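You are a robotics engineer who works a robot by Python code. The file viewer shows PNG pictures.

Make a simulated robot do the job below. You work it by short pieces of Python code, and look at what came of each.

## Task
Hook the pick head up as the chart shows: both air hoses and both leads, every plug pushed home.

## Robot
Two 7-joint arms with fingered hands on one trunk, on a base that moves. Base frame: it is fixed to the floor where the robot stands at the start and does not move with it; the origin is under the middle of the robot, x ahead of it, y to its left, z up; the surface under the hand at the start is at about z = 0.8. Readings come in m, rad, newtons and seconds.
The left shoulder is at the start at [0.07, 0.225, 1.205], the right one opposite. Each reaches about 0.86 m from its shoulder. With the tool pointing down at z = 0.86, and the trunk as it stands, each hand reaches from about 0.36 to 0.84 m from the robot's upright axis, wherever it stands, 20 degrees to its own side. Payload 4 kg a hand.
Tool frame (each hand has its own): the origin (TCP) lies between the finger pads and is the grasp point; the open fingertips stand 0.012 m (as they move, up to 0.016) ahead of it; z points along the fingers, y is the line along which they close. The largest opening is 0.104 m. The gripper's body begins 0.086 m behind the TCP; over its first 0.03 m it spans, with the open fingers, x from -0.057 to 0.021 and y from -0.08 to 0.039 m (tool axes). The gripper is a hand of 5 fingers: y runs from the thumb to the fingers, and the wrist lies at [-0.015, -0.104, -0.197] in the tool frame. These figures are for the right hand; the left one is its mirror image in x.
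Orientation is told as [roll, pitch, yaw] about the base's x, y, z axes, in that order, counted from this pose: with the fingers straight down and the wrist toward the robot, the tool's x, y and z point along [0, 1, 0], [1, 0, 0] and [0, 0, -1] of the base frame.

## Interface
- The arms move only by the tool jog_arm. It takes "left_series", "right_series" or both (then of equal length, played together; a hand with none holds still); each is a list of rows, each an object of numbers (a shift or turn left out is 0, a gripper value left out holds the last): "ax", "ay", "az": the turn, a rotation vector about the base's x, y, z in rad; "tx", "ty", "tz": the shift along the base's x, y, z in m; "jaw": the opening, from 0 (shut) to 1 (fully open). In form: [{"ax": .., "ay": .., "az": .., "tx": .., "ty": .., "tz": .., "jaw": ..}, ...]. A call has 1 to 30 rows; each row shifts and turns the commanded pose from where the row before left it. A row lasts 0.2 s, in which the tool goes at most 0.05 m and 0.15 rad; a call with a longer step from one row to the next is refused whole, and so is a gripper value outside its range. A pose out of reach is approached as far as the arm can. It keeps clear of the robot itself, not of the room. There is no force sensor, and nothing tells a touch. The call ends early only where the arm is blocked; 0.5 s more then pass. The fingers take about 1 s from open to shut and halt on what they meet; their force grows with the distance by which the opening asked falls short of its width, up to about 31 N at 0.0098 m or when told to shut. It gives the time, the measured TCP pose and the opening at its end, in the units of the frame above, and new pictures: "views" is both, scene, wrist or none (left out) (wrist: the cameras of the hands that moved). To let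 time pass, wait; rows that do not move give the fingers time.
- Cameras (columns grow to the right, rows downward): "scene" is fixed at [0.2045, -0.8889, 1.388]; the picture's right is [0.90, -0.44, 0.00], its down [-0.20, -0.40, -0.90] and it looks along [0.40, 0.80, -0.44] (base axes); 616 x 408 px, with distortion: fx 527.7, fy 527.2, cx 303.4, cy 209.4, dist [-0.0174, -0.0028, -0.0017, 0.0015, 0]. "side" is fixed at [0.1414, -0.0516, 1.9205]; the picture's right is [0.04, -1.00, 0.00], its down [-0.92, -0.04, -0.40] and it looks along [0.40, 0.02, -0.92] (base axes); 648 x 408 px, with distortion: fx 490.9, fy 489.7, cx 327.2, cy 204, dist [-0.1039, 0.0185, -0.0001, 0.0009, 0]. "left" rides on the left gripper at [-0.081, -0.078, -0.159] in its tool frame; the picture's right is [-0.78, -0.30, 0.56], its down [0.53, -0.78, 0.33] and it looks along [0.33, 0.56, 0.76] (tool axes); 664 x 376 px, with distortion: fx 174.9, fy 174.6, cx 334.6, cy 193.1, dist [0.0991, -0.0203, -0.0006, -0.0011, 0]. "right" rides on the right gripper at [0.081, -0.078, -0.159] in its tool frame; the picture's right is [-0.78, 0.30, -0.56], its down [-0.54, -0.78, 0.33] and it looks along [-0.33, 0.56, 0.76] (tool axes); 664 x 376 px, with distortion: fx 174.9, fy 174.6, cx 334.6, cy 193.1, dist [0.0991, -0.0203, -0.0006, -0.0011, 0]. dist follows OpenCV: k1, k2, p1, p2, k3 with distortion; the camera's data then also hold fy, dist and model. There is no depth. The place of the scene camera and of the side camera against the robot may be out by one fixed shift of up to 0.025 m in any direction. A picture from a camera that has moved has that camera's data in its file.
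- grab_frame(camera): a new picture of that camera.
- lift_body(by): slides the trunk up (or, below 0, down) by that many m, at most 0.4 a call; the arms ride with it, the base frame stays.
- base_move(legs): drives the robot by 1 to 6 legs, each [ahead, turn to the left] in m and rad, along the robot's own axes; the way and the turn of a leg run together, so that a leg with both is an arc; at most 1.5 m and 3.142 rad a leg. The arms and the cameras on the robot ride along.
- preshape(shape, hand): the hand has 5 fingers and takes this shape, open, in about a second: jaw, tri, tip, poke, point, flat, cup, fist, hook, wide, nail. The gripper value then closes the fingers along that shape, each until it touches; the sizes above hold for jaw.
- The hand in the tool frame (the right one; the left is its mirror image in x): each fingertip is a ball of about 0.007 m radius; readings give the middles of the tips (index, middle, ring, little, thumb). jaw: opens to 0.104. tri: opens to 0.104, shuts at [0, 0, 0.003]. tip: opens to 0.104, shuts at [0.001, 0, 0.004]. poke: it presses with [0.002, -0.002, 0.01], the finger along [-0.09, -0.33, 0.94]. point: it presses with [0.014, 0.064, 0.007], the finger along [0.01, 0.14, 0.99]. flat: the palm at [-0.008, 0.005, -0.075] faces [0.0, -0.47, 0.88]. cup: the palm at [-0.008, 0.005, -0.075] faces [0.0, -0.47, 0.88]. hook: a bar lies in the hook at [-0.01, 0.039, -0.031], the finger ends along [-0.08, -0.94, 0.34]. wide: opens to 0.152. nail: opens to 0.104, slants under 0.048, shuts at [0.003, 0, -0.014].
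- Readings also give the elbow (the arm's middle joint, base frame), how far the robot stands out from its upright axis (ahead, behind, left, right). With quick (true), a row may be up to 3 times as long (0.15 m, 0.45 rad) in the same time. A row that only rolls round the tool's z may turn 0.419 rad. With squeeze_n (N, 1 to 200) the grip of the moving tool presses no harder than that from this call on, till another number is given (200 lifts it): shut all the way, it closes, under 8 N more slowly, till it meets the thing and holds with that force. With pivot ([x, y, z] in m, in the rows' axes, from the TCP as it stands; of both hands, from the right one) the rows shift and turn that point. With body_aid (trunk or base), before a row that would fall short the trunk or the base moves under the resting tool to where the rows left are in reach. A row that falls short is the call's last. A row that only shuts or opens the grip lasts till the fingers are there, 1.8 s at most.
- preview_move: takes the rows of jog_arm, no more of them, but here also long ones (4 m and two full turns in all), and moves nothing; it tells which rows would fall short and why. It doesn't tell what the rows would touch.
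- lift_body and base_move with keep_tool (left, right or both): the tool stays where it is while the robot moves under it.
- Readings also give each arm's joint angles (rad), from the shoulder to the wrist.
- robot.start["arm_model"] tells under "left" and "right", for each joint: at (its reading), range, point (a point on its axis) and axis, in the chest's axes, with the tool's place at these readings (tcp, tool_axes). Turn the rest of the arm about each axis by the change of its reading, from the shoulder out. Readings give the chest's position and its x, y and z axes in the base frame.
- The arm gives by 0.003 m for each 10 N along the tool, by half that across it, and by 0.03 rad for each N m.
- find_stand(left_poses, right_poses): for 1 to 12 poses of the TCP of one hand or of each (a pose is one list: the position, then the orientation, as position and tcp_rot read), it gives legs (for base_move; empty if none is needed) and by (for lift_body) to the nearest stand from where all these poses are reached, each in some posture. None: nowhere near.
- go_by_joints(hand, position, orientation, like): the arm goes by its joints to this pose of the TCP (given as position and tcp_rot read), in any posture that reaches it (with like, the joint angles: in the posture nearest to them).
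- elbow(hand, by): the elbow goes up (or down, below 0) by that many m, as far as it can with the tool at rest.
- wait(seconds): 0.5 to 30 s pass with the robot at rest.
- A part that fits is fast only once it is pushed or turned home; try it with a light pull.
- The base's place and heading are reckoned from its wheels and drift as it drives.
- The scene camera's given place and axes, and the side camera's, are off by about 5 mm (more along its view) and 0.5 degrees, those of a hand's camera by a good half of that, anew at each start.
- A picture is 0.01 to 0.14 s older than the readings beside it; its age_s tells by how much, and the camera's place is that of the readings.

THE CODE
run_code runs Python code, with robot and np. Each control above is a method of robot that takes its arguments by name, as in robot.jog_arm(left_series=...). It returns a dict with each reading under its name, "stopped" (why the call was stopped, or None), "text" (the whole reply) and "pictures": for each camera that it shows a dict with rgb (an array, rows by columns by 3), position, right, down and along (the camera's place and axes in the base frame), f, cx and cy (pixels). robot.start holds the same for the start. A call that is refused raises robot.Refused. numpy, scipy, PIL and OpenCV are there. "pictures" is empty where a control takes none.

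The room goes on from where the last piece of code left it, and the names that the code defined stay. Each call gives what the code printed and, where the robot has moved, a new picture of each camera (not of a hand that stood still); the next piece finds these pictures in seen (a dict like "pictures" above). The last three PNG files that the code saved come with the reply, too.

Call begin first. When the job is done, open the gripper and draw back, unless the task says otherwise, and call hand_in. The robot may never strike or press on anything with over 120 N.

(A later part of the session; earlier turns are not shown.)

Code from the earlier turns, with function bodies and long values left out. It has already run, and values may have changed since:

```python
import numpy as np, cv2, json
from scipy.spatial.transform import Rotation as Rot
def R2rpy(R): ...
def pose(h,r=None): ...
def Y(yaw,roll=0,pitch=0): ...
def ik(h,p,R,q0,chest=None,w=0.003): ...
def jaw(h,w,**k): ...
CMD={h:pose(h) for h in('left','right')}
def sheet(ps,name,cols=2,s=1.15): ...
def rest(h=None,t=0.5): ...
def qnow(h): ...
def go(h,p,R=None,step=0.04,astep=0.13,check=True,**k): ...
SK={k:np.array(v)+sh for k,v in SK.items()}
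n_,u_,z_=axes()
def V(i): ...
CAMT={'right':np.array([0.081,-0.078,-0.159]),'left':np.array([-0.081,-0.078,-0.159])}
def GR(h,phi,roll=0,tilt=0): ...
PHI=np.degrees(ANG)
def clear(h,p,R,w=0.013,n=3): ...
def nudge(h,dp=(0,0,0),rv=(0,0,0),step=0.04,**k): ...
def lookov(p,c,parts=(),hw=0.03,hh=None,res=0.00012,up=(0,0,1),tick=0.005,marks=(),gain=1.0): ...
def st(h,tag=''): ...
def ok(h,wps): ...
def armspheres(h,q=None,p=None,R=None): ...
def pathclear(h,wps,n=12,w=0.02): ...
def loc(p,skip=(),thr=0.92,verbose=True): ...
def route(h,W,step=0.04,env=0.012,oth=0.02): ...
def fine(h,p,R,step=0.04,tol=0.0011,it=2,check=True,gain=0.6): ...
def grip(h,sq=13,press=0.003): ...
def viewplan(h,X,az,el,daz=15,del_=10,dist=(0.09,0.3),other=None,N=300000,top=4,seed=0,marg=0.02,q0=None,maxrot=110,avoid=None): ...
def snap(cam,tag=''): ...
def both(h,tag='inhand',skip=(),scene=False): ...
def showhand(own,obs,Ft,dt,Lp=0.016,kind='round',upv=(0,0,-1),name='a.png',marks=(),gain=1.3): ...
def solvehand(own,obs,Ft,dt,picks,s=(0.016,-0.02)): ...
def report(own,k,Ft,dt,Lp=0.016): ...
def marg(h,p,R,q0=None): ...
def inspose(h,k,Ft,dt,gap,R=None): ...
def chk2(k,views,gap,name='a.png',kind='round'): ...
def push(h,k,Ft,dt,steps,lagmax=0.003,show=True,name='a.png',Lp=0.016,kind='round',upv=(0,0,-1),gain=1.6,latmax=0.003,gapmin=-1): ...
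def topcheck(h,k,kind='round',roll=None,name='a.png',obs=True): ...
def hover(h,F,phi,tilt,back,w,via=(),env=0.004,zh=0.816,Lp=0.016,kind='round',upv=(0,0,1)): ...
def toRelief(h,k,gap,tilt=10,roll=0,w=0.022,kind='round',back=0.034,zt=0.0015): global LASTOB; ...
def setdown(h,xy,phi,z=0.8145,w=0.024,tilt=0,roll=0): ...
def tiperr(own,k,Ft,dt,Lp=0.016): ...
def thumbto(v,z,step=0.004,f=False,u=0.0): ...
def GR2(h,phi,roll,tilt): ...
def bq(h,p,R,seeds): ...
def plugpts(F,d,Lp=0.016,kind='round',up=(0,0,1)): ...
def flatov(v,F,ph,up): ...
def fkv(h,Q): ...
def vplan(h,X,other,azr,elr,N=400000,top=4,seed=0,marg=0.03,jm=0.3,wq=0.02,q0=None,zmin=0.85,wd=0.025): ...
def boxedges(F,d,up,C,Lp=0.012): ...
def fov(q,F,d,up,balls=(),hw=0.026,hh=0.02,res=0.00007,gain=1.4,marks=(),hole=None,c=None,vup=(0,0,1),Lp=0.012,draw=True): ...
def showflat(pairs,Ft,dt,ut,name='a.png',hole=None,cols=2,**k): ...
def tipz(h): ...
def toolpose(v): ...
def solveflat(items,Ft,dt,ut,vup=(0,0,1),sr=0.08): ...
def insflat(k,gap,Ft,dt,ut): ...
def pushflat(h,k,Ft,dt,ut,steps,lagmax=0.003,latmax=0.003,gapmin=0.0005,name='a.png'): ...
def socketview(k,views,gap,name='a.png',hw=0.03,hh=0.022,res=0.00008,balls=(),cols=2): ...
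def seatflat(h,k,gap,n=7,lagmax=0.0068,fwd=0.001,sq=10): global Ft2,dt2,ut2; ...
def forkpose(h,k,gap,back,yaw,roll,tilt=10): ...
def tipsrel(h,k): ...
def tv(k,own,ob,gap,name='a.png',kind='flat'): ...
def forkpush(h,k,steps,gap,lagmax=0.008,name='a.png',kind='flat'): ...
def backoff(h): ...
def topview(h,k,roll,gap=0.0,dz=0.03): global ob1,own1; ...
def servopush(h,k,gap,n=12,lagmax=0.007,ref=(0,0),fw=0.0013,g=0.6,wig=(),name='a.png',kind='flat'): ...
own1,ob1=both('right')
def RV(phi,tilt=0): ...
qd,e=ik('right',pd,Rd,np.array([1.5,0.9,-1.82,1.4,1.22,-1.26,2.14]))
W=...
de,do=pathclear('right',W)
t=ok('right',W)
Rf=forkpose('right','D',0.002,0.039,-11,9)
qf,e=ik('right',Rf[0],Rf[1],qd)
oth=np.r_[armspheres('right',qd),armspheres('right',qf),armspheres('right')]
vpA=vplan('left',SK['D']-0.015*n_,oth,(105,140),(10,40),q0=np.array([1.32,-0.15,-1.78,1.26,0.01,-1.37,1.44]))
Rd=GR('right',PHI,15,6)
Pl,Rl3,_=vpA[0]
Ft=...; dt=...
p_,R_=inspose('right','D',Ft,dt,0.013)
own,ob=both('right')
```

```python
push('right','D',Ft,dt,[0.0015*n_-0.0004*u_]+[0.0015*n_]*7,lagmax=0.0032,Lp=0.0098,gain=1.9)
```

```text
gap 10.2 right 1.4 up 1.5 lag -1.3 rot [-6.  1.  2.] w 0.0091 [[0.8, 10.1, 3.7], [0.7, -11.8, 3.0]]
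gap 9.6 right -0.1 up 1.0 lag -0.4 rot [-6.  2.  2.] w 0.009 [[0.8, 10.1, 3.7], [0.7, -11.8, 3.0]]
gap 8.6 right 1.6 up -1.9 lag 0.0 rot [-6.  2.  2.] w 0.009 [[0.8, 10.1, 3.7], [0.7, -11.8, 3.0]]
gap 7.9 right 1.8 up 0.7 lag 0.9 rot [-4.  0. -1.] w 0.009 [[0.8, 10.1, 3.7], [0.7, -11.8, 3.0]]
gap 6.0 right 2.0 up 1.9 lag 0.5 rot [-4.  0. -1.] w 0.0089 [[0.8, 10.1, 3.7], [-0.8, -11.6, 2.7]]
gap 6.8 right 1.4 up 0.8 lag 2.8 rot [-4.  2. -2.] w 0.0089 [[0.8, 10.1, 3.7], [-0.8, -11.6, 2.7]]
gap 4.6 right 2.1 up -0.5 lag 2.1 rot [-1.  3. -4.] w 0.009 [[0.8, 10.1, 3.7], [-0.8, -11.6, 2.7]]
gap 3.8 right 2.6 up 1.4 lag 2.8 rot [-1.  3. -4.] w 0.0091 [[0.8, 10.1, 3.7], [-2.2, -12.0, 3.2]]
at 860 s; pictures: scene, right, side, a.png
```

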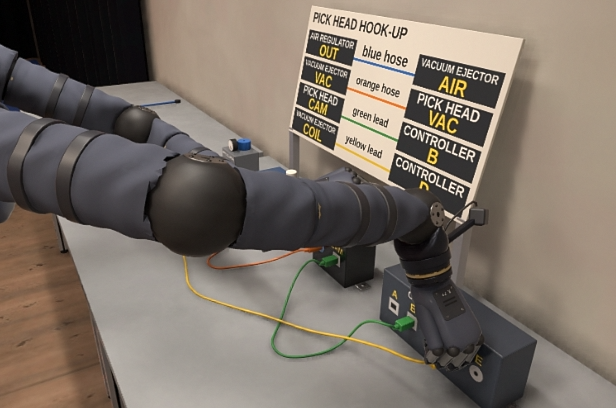

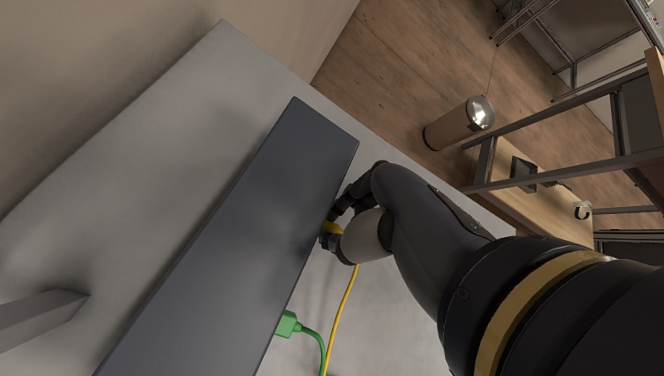

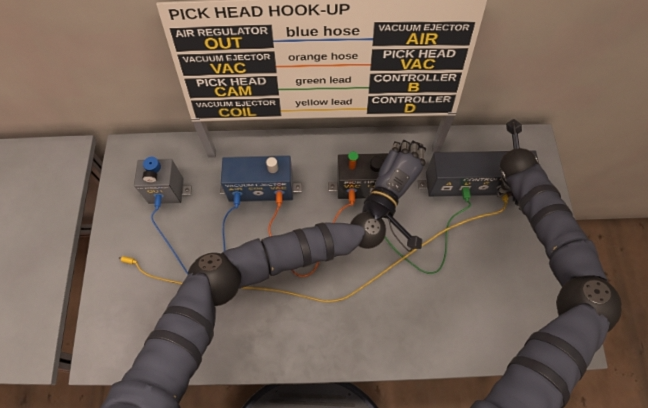

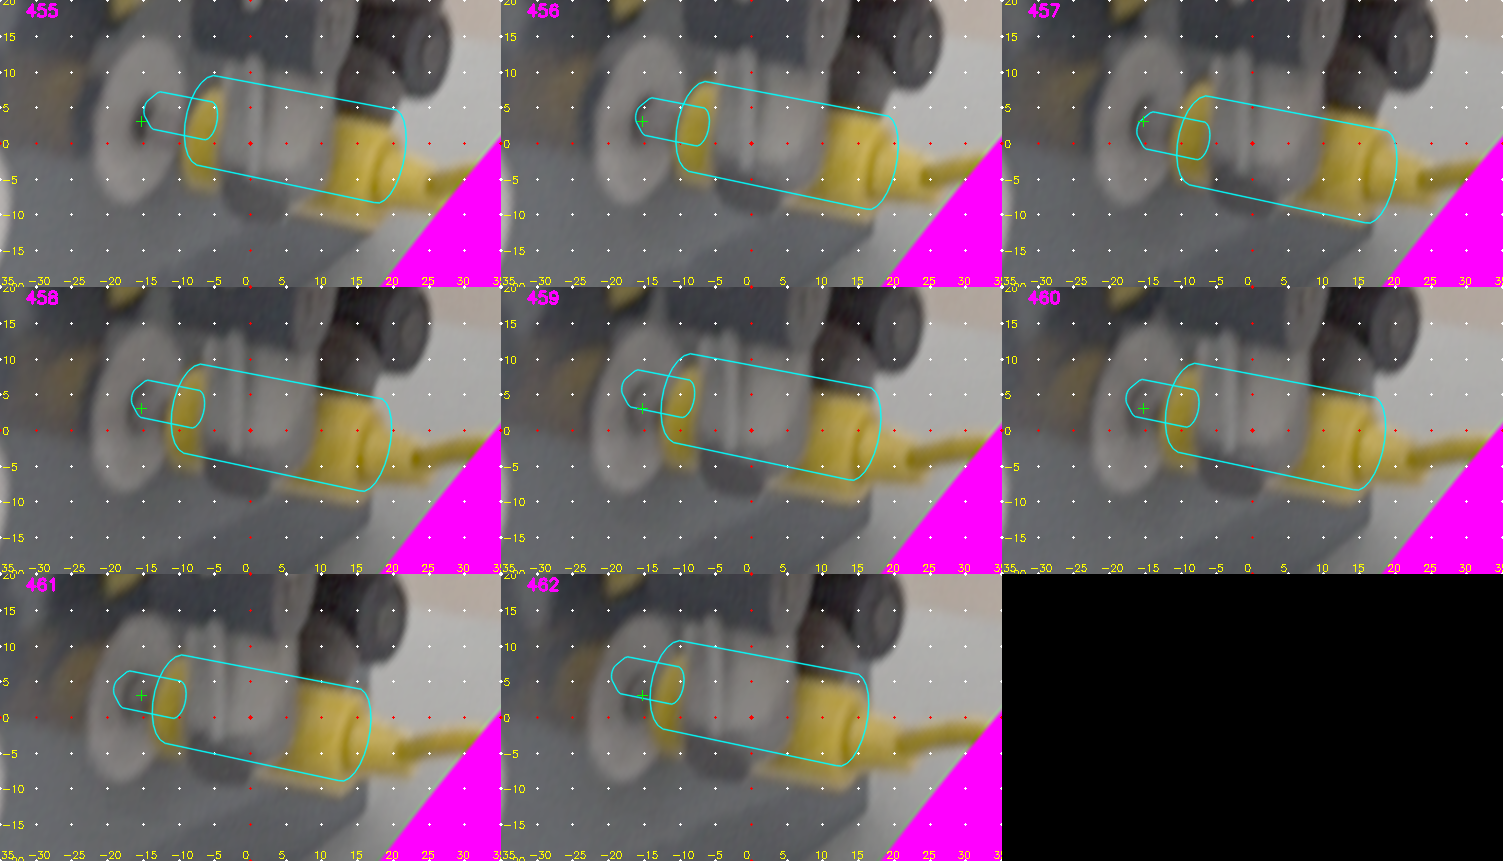

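```python
jaw('right',0,squeeze_n=13)
servopush('right','D',0.0,n=9,lagmax=0.006,ref=(0.0004,0.0013),fw=0.0012,wig=[(-0.8,0),(0,0)],kind='round')
own,ob=both('right');chk2('D',[ob],0.0,'b.png')
```

```text
464 idx -18.5 th -20.7 mid r 0.6 z 1.7 | lag 2.9 r -1.5 u -0.9 spread 21.9
465 idx -18.3 th -20.5 mid r 0.3 z 1.4 | lag 3.9 r -1.4 u -0.8 spread 21.9
466 idx -18.9 th -21.0 mid r 1.6 z 1.2 | lag 5.6 r -2.6 u -0.7 spread 21.9
467 idx -18.9 th -19.9 mid r 1.9 z 1.2 | lag 5.7 r -3.3 u -0.7 spread 21.0
468 idx -18.6 th -19.5 mid r 1.7 z 1.0 | lag 5.3 r -3.9 u -0.5 spread 21.0
469 idx -18.1 th -19.0 mid r 0.4 z 0.6 | lag 6.0 r -3.4 u 0.1 spread 21.0
470 idx -17.9 th -18.8 mid r 0.4 z 0.8 | lag 5.8 r -3.9 u 0.3 spread 21.0
471 idx -17.6 th -18.8 mid r 1.1 z 0.6 | lag 5.8 r -3.5 u 0.5 spread 23.3
loc 473 [('C', [0.6, 0.7]), ('A', [0.6, 0.5])] [-0.   0.4 -0.4  1.6 -0.2 -0.2]
at 865 s; pictures: scene, side, a.png, b.png
```

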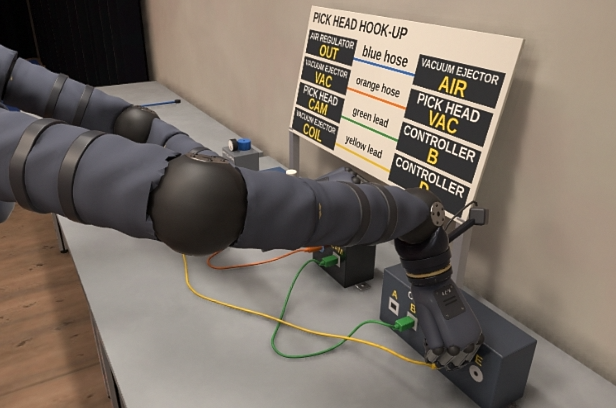

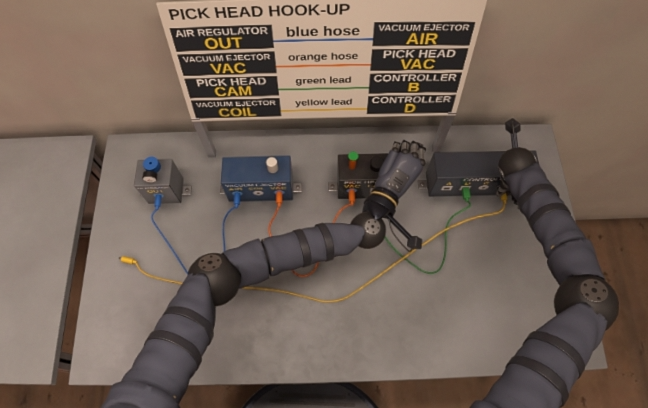

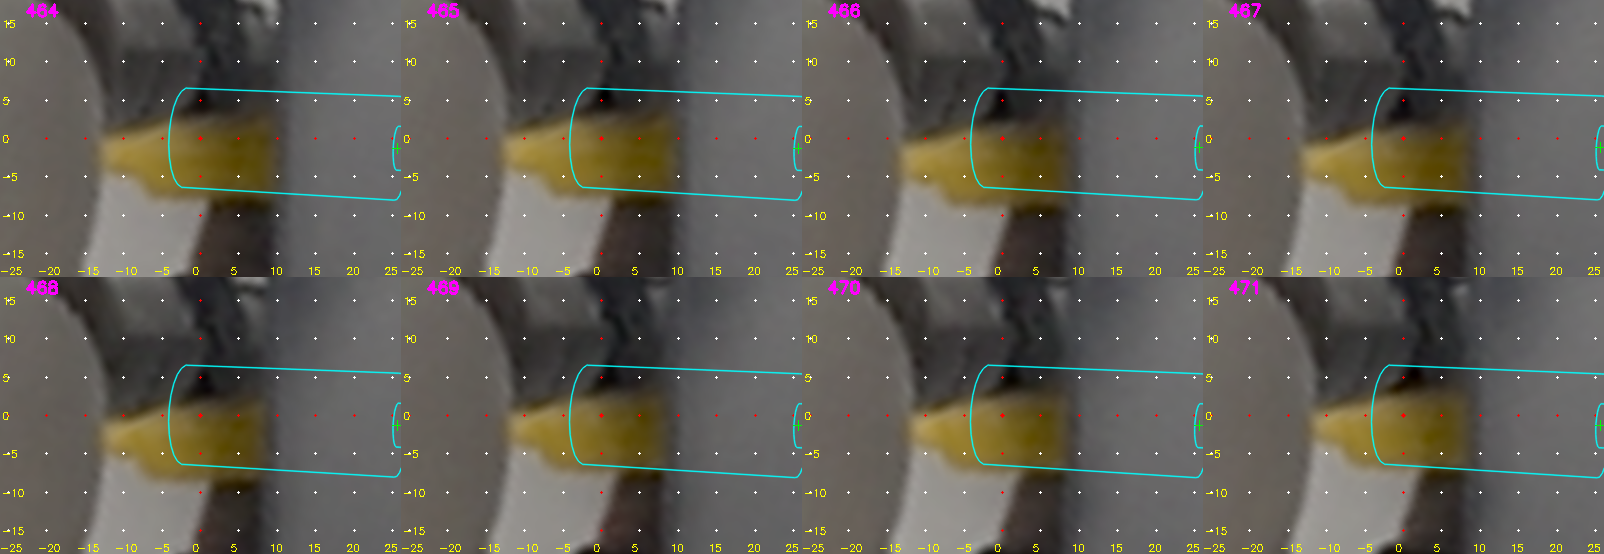

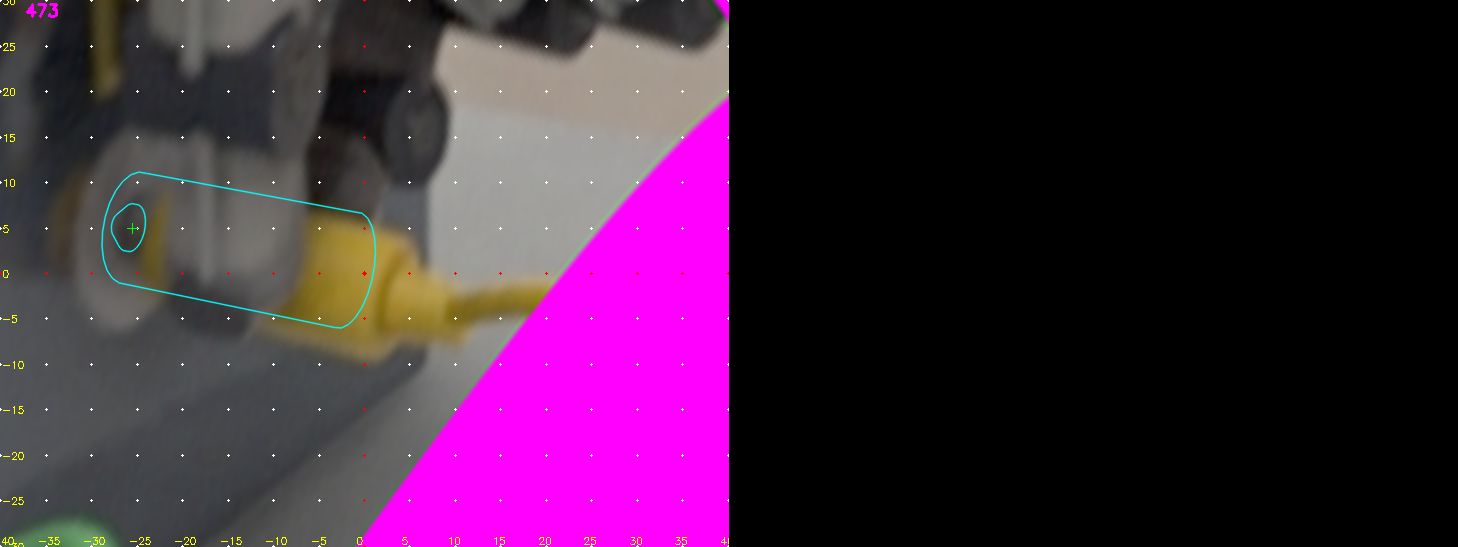

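```python
p,R=pose('right');e=CMD['right'][0]-p
nudge('right',-(e@n_-0.001)*n_-0.7*(e@u_)*u_+0.0007*z_,step=0.004)
jaw('right',0.022,squeeze_n=200)
own,ob=both('right');chk2('D',[own,ob],0.005,'a.png');st('right')
```

```text
loc 475 [('C', [0.8, 0.5]), ('A', [0.7, 0.4])] [ 0.1  0.5 -0.4  1.3 -0.3  0.2]
 right w 0.021 tips [[-0.7, 17.9, 4.0], [-9.8, -4.4, -48.3], [0.9, -19.2, 3.0]] tcp [ 0.6457 -0.4517  0.8546] [  7.   15.  -86.7]
at 867 s; pictures: scene, right, side, a.png
```

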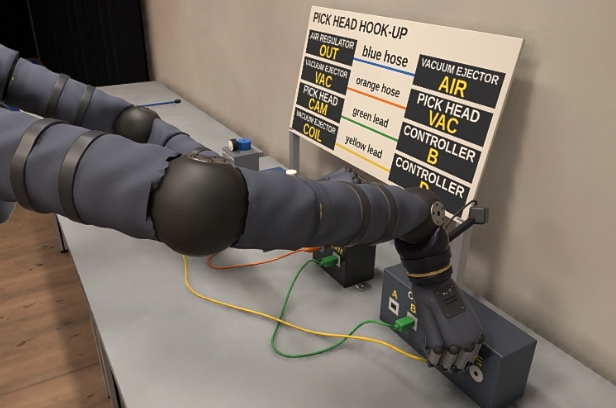

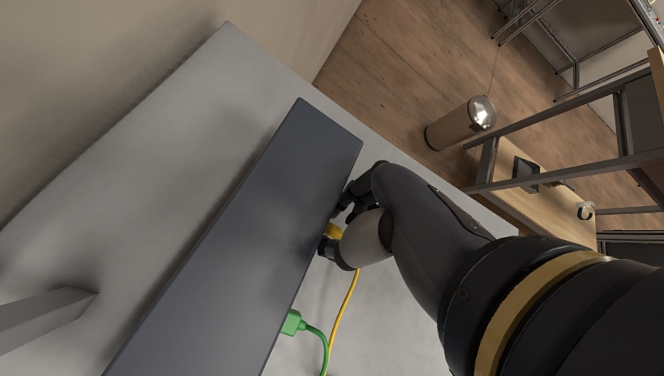

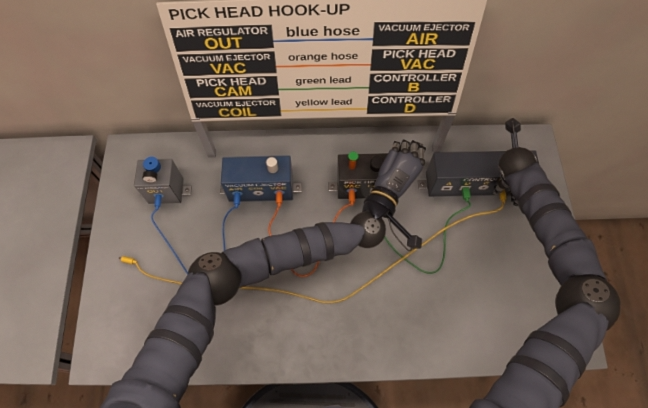

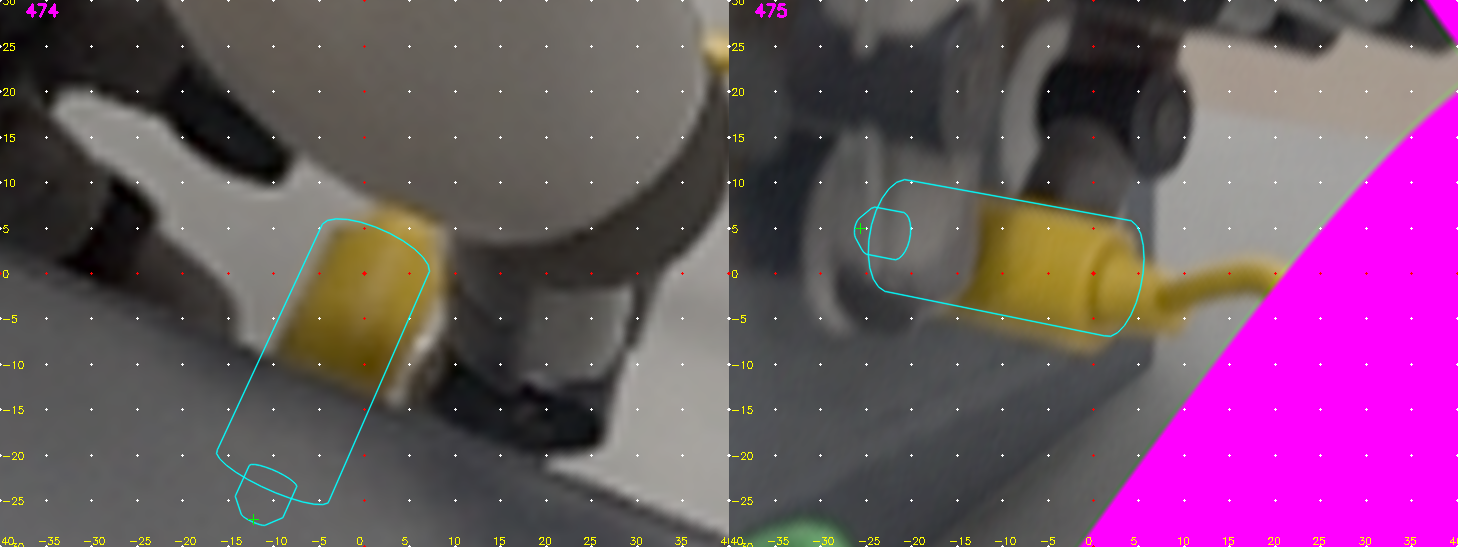

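```python
tg,Rr=forkpose('right','D',0.005,0.0375,-10,10)
fine('right',tg,Rr,step=0.006)
own,ob=both('right');LASTOB=ob;print(tipsrel('right','D'))
def tvr(k,own,ob,gap,name='a.png'):
    B=own['tcp'][0]+own['tips'][[0,4]]@own['tcp'][1].T
    sheet([lookov(V(v['id']),SK[k]-0.024*n_,plugpts(SK[k]-gap*n_,n_,max(gap,0.002)),0.034,0.024,0.00009,gain=1.6,up=vu,marks=[SK[k]]+list(B)) for v,vu in((own,-u_),(ob,z_))],name,2,1)
tvr('D',own,ob,0.005)
```

```text
right fine [ 0.62   -0.4521  0.8519] err [-0.8  0.7 -0.4] [ 2. -4. -2.] elb [0.2975, -0.4653, 1.1644]
loc 477 [('C', [0.4, 0.7]), ('A', [0.7, 0.6])] [-0.1  0.5 -0.3  1.3  0.  -1. ]
[[-46.3, 17.2, -4.9], [-39.8, -18.6, 2.8]]
at 870 s; pictures: scene, right, side, a.png
```

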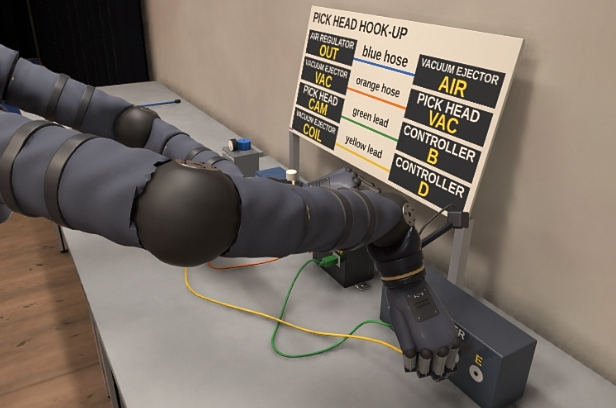

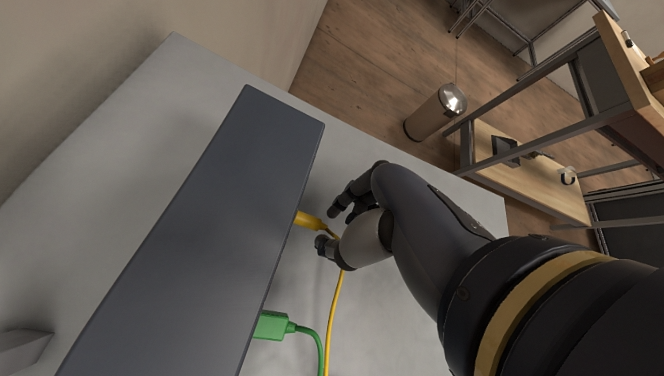

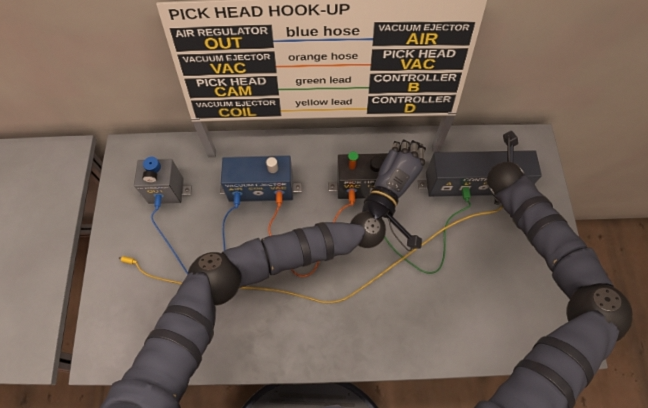

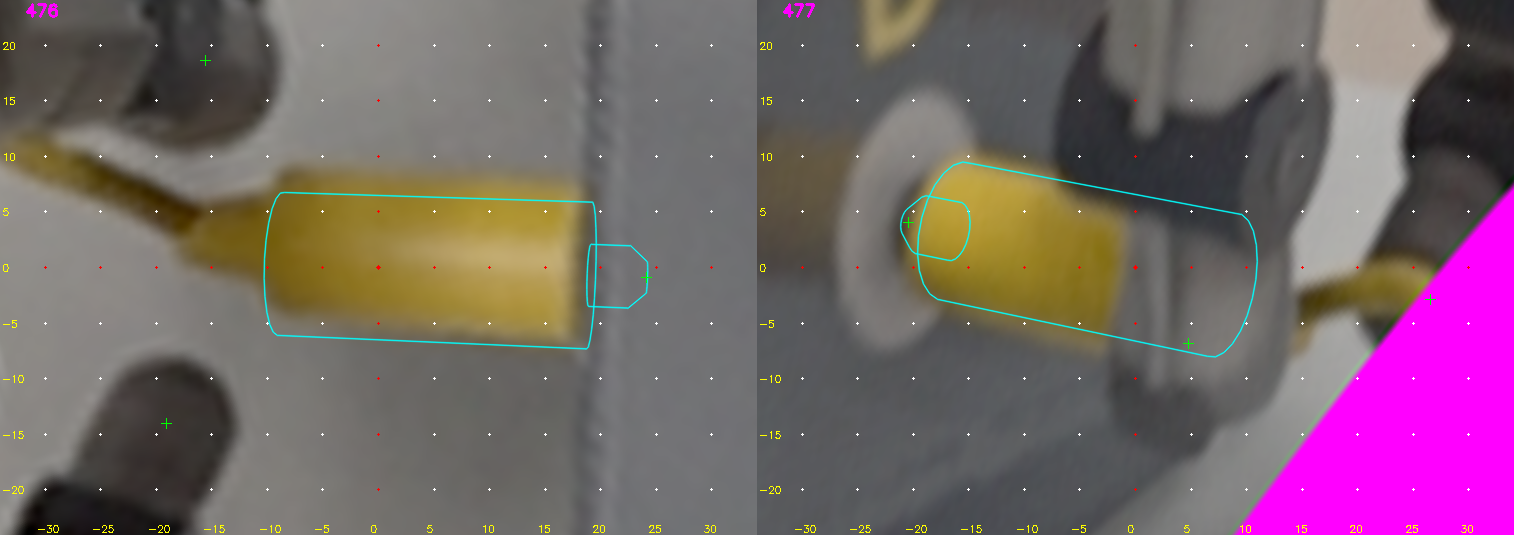

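```python
jaw('right',0.002,squeeze_n=200)
servopush('right','D',0.0,n=28,lagmax=0.0068,ref=(-0.0003,0),wig=[(-1,0),(-1,0),(0,1.2),(0,1.2),(0,-1.2),(0,-1.2),(0,0)],kind='round')
```

```text
479 idx -42.8 th -42.2 mid r 0.2 z -1.8 | lag 1.7 r 0.5 u 1.7 spread 13.2
480 idx -42.8 th -42.2 mid r -0.1 z -1.3 | lag 3.0 r 0.5 u 2.3 spread 13.2
481 idx -41.6 th -42.3 mid r 0.2 z 0.3 | lag 3.9 r 0.3 u 1.6 spread 14.1
482 idx -40.4 th -41.2 mid r 1.2 z -0.3 | lag 4.0 r -0.5 u 2.0 spread 13.0
483 idx -39.7 th -42.1 mid r 0.9 z -0.6 | lag 4.5 r -1.2 u 2.5 spread 13.5
484 idx -39.9 th -42.0 mid r 2.1 z -0.2 | lag 5.8 r -2.5 u 2.6 spread 14.7
485 idx -39.1 th -42.4 mid r 1.9 z -0.9 | lag 6.3 r -2.8 u 2.9 spread 13.2
486 idx -38.8 th -42.0 mid r 1.1 z 1.4 | lag 6.2 r -3.1 u 1.2 spread 15.4
487 idx -37.0 th -40.4 mid r 0.7 z 1.3 | lag 5.7 r -3.2 u 0.5 spread 14.8
488 idx -34.9 th -38.1 mid r -1.0 z -0.1 | lag 3.8 r -4.1 u 0.8 spread 16.2
489 idx -31.9 th -36.1 mid r -2.2 z 0.5 | lag 2.9 r -4.1 u 0.7 spread 14.8
490 idx -31.0 th -36.2 mid r -1.3 z 0.5 | lag 4.4 r -2.7 u 0.1 spread 17.4
491 idx -33.4 th -36.5 mid r -0.8 z -0.1 | lag 6.2 r -2.9 u 0.1 spread 15.5
492 idx -31.8 th -37.1 mid r -0.3 z 0.6 | lag 8.2 r -3.2 u -0.2 spread 15.7
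493 idx -33.1 th -36.6 mid r -0.6 z 0.5 | lag 7.7 r -3.5 u -0.6 spread 15.0
494 idx -32.2 th -35.3 mid r 0.1 z -0.6 | lag 6.8 r -3.8 u -0.2 spread 13.2
495 idx -32.3 th -37.8 mid r -0.1 z 0.3 | lag 6.9 r -4.3 u 0.5 spread 14.8
496 idx -32.6 th -35.4 mid r 0.6 z 1.1 | lag 6.3 r -4.5 u -0.3 spread 15.1
497 idx -30.2 th -36.7 mid r 0.1 z 0.7 | lag 10.5 r -5.0 u -0.3 spread 15.3
498 idx -30.2 th -37.2 mid r -0.8 z 0.5 | lag 11.8 r -3.9 u -0.7 spread 16.7
499 idx -28.6 th -36.0 mid r -0.8 z -0.1 | lag 5.4 r -4.5 u -1.3 spread 15.6
at 885 s; pictures: scene, right, side, a.png
```

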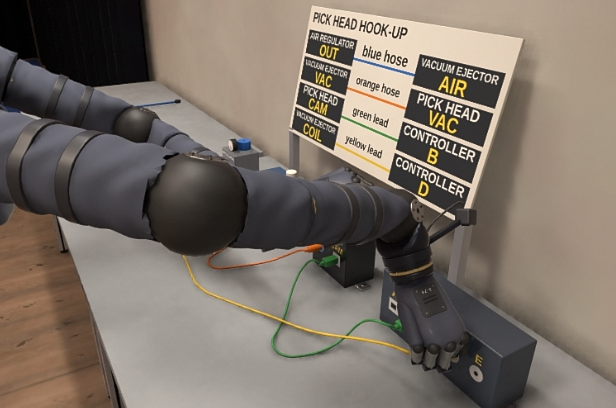

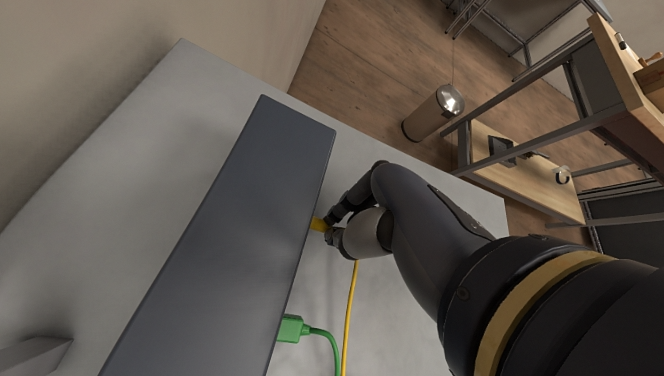

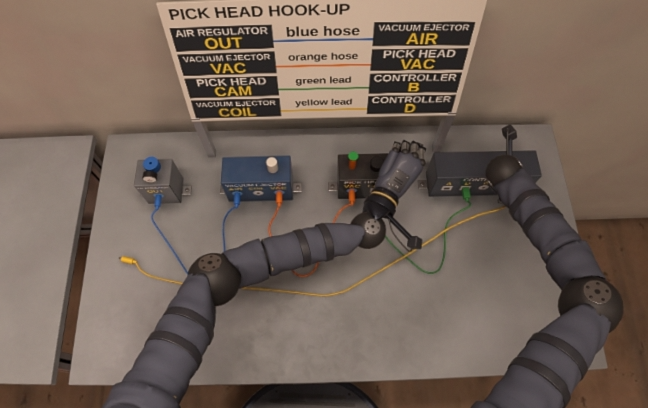

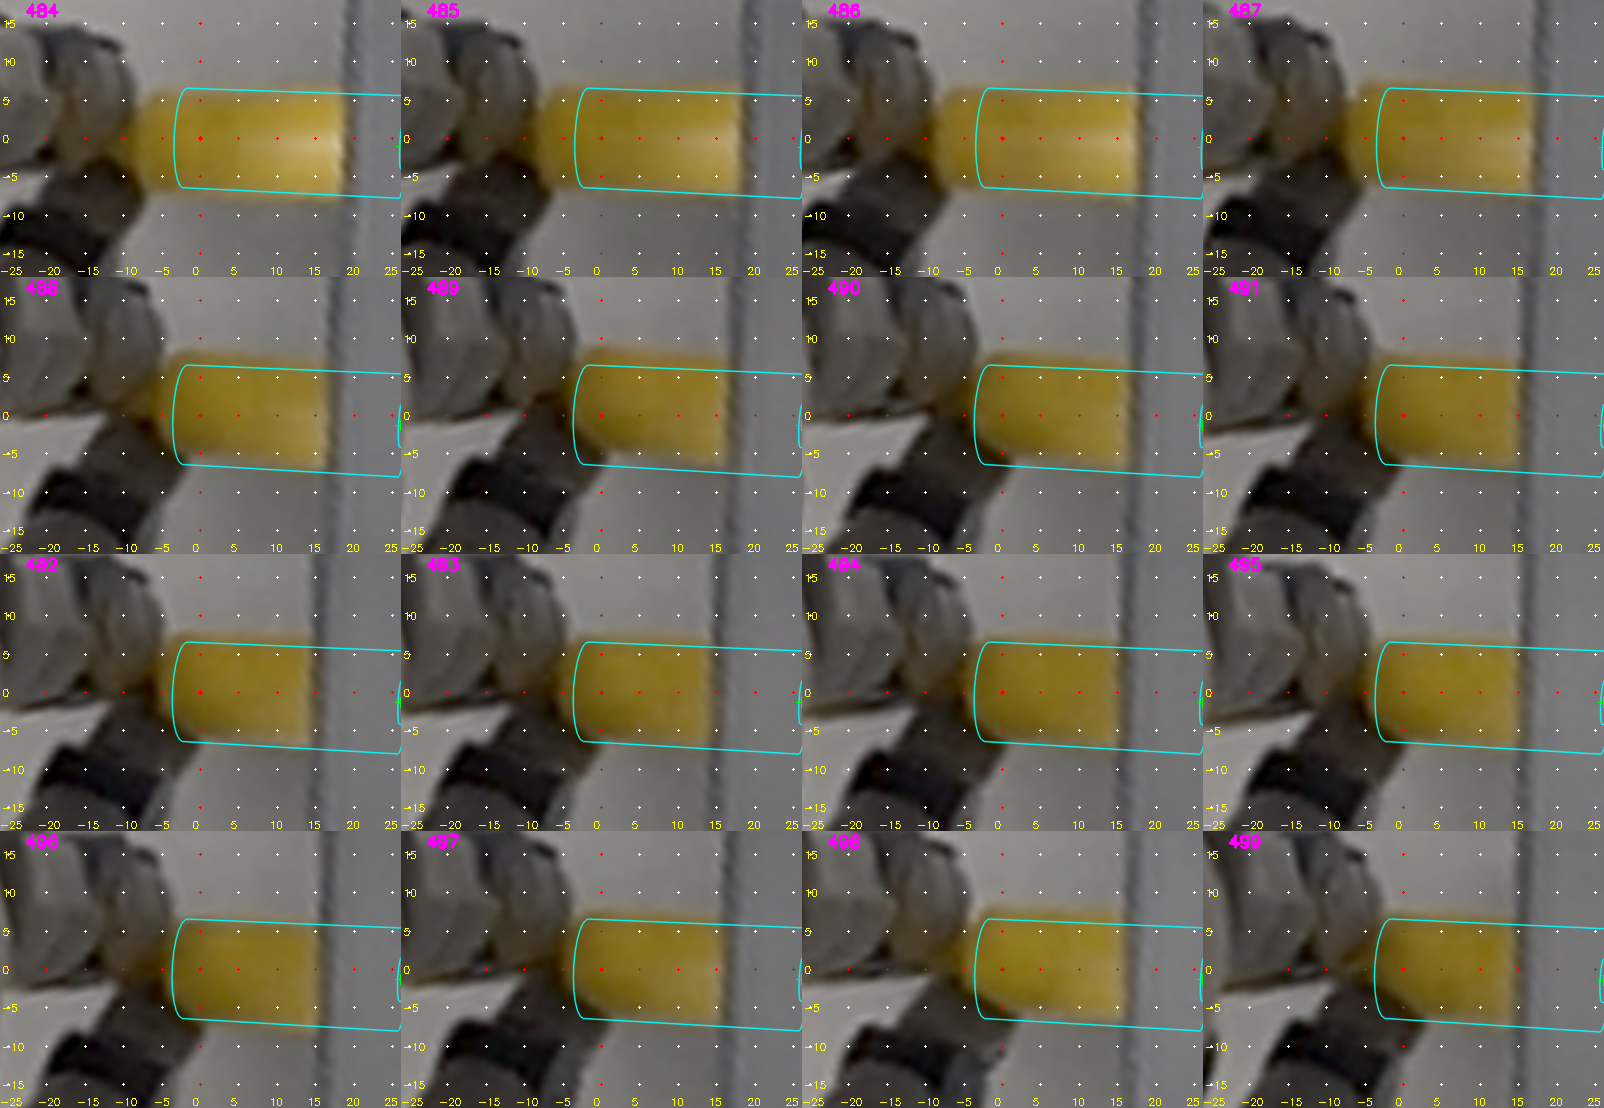

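```python
backoff('right')
def topviewr(h,k,roll,dz=0.03):
    global own1,ob1
    R=GR(h,PHI,roll,0);camoff=R@CAMT[h]
    route(h,[(SK[k]-(0.006+camoff@n_)*n_+dz*z_,R)],step=0.015,env=0.004)
    own1,ob1=both(h);loc(own1,thr=0.85);tvr(k,own1,ob1,0.0)
topviewr('right','D',20,0.04)
```

```text
route right 0.024 0.123 ok
right at [ 0.576  -0.4561  0.8873] [ -0.3  20.3 -85.8] err mm [-0.5 -1.4 -2.3] mrad [5. 5. 6.] elb [0.2655, -0.4907, 1.187] w 0.0253
loc 501 [('E', [1.8, -0.8]), ('C', [0.8, -1.0]), ('A', [0.1, -1.1])] [ 0.6 -0.6  0.8  2.5 -0.4  1.9]
loc 500 [] [0. 0. 0. 0. 0. 0.]
at 890 s; pictures: scene, right, side, a.png
```

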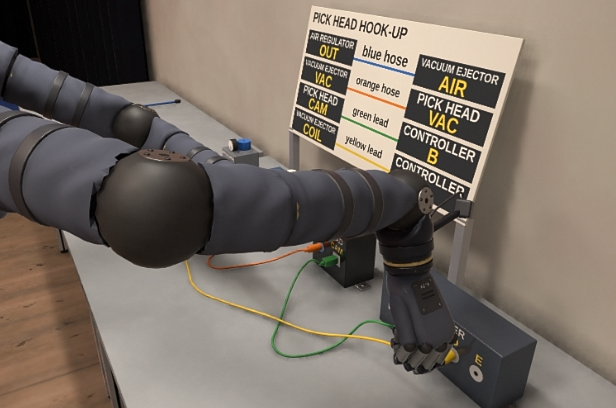

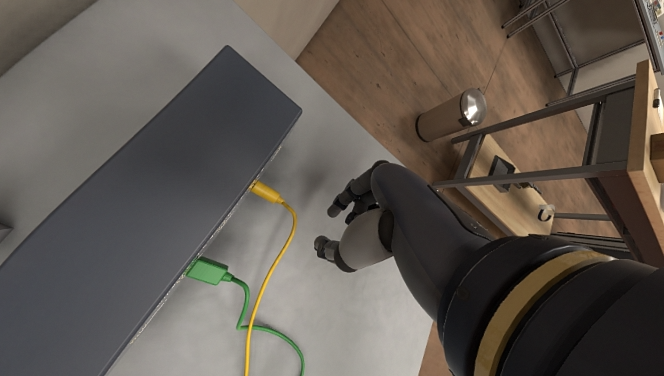

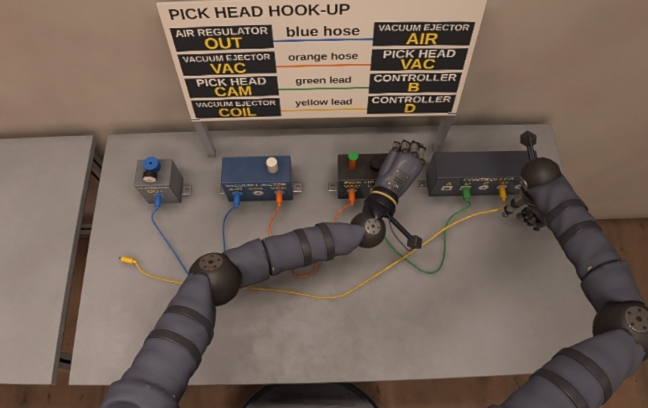

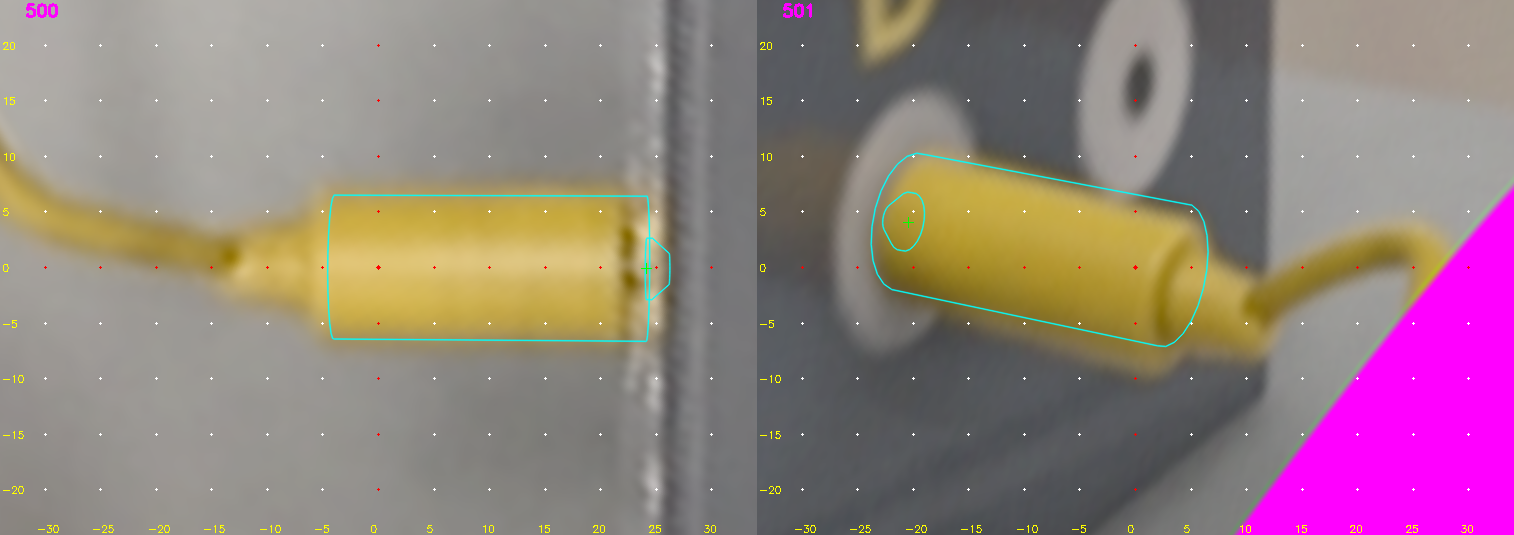

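```python
for az,el,da in[(-90,35,4),(-100,65,10),(100,65,10)]:
    print(az,el);vp=viewplan('right',SK['D']-0.002*n_,az,el,daz=da,del_=15,dist=(0.07,0.16),top=3,maxrot=130,marg=0.015,N=500000)
    if az==-90:vp1=vp
    if az==-100:vp2=vp
```

```text
-90 35
-100 65
100 65
0 [ 0.6429 -0.6091  0.8702] [-43.   7. -27.] dist 0.093 az,el [104.  77.] uv 83 122 q [ 1.4   0.64 -2.03  0.57  1.02 -0.99  0.53]
1 [ 0.6505 -0.5995  0.8689] [-27. -20. -40.] dist 0.096 az,el [92. 72.] uv 85 288 q [ 1.44  0.78 -2.12  0.95  0.59 -1.04  1.47]
2 [ 0.6237 -0.5976  0.852 ] [-18. -24. -55.] dist 0.091 az,el [105.  74.] uv 83 304 q [ 1.4   0.82 -2.08  1.03  0.57 -1.17  1.76]
at 890 s; pictures: none, as the robot has not moved
```

```python
P_,R_,_=vp[1]
C=P_+R_@CAMT['right'];P_=P_+(-0.005-(C-SK['D'])@n_)*n_
W=[([0.58,-0.53,0.93],Y(-65,-12,0)),(P_+[-0.01,0,0.04],R_),(P_+[0,0,0.006],R_)]
route('right',W,step=0.025,env=0.012)
rest();a=snap('right','closeD');loc(a,thr=0.85);print(V(a['id'])['position']-SK['D'])
sheet([lookov(V(a['id']),SK['D']-0.012*n_,[],0.026,0.018,0.00005,gain=1.3,up=-u_,marks=[SK['D']])],'a.png',1,1)
```

```text
route right 0.024 0.142 ok
right at [ 0.5811 -0.5309  0.9314] [-12.1   0.2 -65.1] err mm [ 1.1 -0.9  1.4] mrad [ 3.  3. -3.] elb [0.2662, -0.493, 1.1999] w 0.0252
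right at [ 0.6344 -0.6021  0.909 ] [-27.6 -19.5 -39.8] err mm [-2.1 -2.3  0.1] mrad [-3.  2.  1.] elb [0.2846, -0.4754, 1.181] w 0.0252
right at [ 0.6468 -0.6002  0.8724] [-27.4 -19.5 -39.8] err mm [ 0.3 -0.4 -2.5] mrad [0. 1. 2.] elb [0.3001, -0.4557, 1.1569] w 0.0252
loc 502 [] [0. 0. 0. 0. 0. 0.]
[-0.0088  0.0291  0.0977]
at 895 s; pictures: scene, right, side, a.png
```

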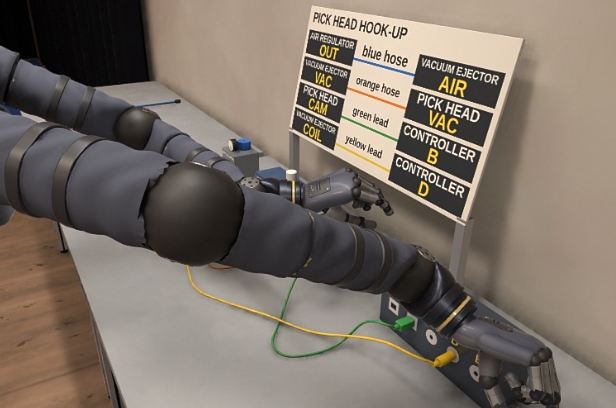

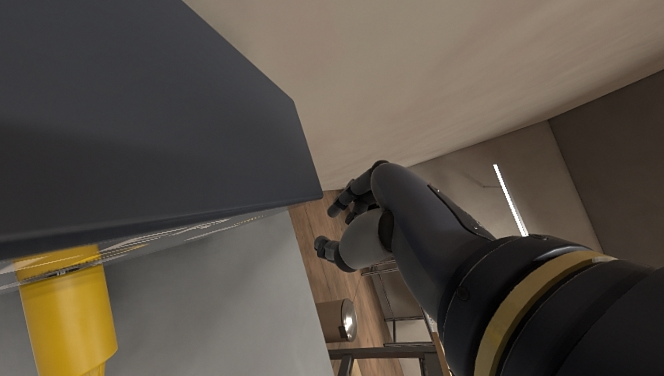

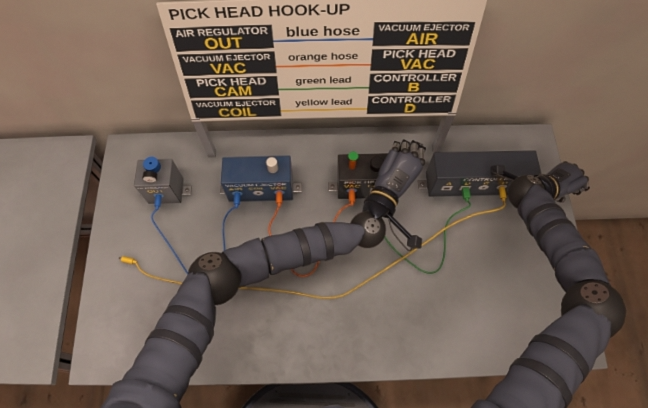

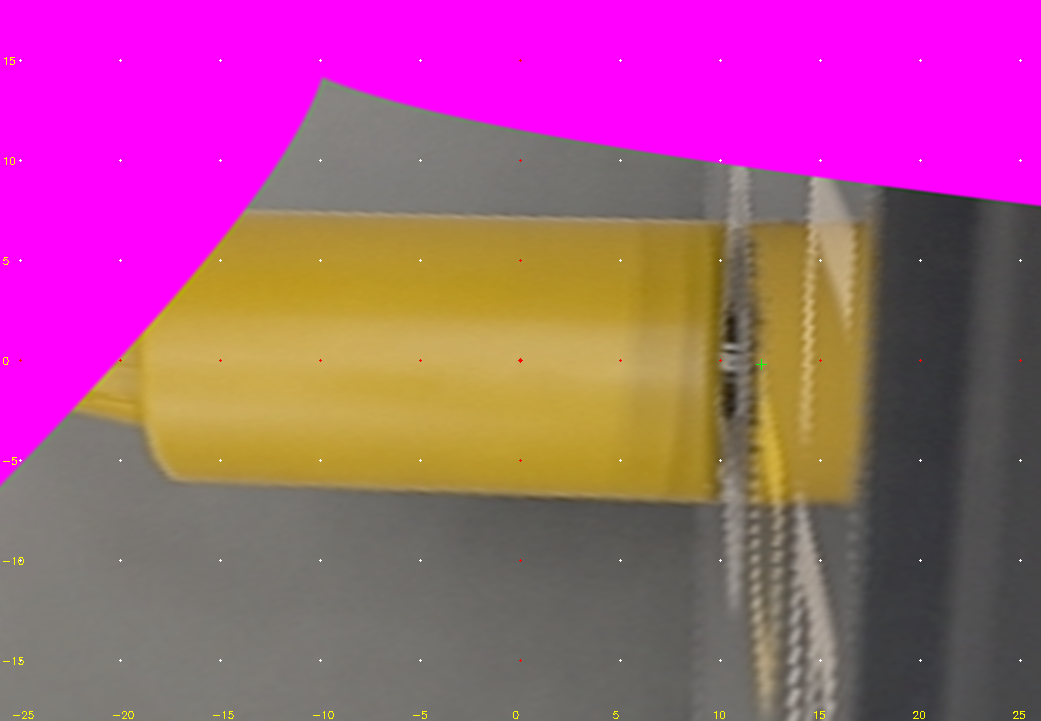

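```python
def closeview(h,k,roll=-27,pitch=-20,yaw=-40,dz=0.105,side=0.01,back=0.006,env=0.012,lift=0.05,go_=True):
    R=Y(yaw,roll,pitch);P=SK[k]-back*n_-side*u_+dz*z_-R@CAMT[h]
    p0,R0=CMD[h];zt=max(p0[2],P[2])+lift
    W=[(np.r_[p0[:2],zt],R0),(np.r_[P[:2],zt],R),(P,R)]
    print(k,P.round(3),pathclear(h,W),ok(h,W))
    if go_:
        route(h,W,step=0.03,env=env);rest();a=snap(h,'close'+k);return a
def closeimg(a,k):return lookov(V(a['id']),SK[k]-0.006*n_,[],0.018,0.014,0.00005,gain=1.3,up=-u_,marks=[SK[k]])
P_,R_=CMD['right'];print(np.degrees(R2rpy(R_)))
for r_,p_,y_,dz in[(-27,-20,-40,0.105),(-20,-20,-60,0.11),(-15,-15,-70,0.12),(-10,-15,-80,0.13)]:
    closeview('right','B',r_,p_,y_,dz,go_=False)
```

```text
[-27.3518 -19.5411 -39.8901]
B [ 0.641 -0.53   0.883] (np.float64(0.005), np.float64(0.081)) ok
B [ 0.595 -0.514  0.872] (np.float64(0.024), np.float64(0.081)) ok
B [ 0.576 -0.493  0.862] (np.float64(0.024), np.float64(0.082)) ok
B [ 0.564 -0.478  0.863] (np.float64(0.024), np.float64(0.075)) ok
at 895 s; pictures: scene, side
```

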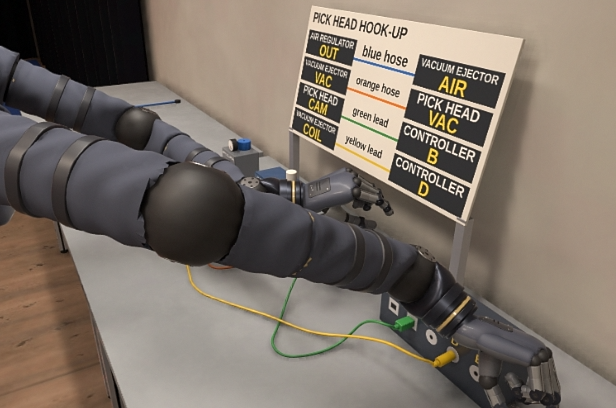

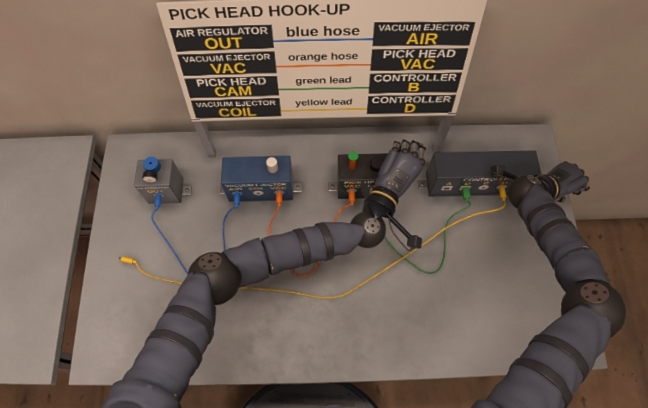

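```python
aD=a
aB=closeview('right','B',-20,-20,-60,0.113,side=0.0)
sheet([closeimg(aD,'D'),closeimg(aB,'B')],'a.png',2,1)
```

```text
B [ 0.596 -0.524  0.875] (np.float64(0.024), np.float64(0.091)) ok
route right 0.024 0.091 ok
right at [ 0.6455 -0.5994  0.9214] [-27.4 -19.5 -39.6] err mm [-1.   0.4 -4. ] mrad [0. 1. 4.] elb [0.2923, -0.4707, 1.1878] w 0.0252
right at [ 0.5944 -0.5218  0.9245] [-20.3 -20.  -60. ] err mm [-1.1  2.2 -0.9] mrad [-2.  4. -1.] elb [0.3008, -0.4632, 1.1904] w 0.0252
right at [ 0.5965 -0.5213  0.8751] [-20.4 -20.  -59.9] err mm [ 1.   2.7 -0.3] mrad [-3.  6. -1.] elb [0.3079, -0.4502, 1.167] w 0.0252
at 899 s; pictures: scene, right, side, a.png
```

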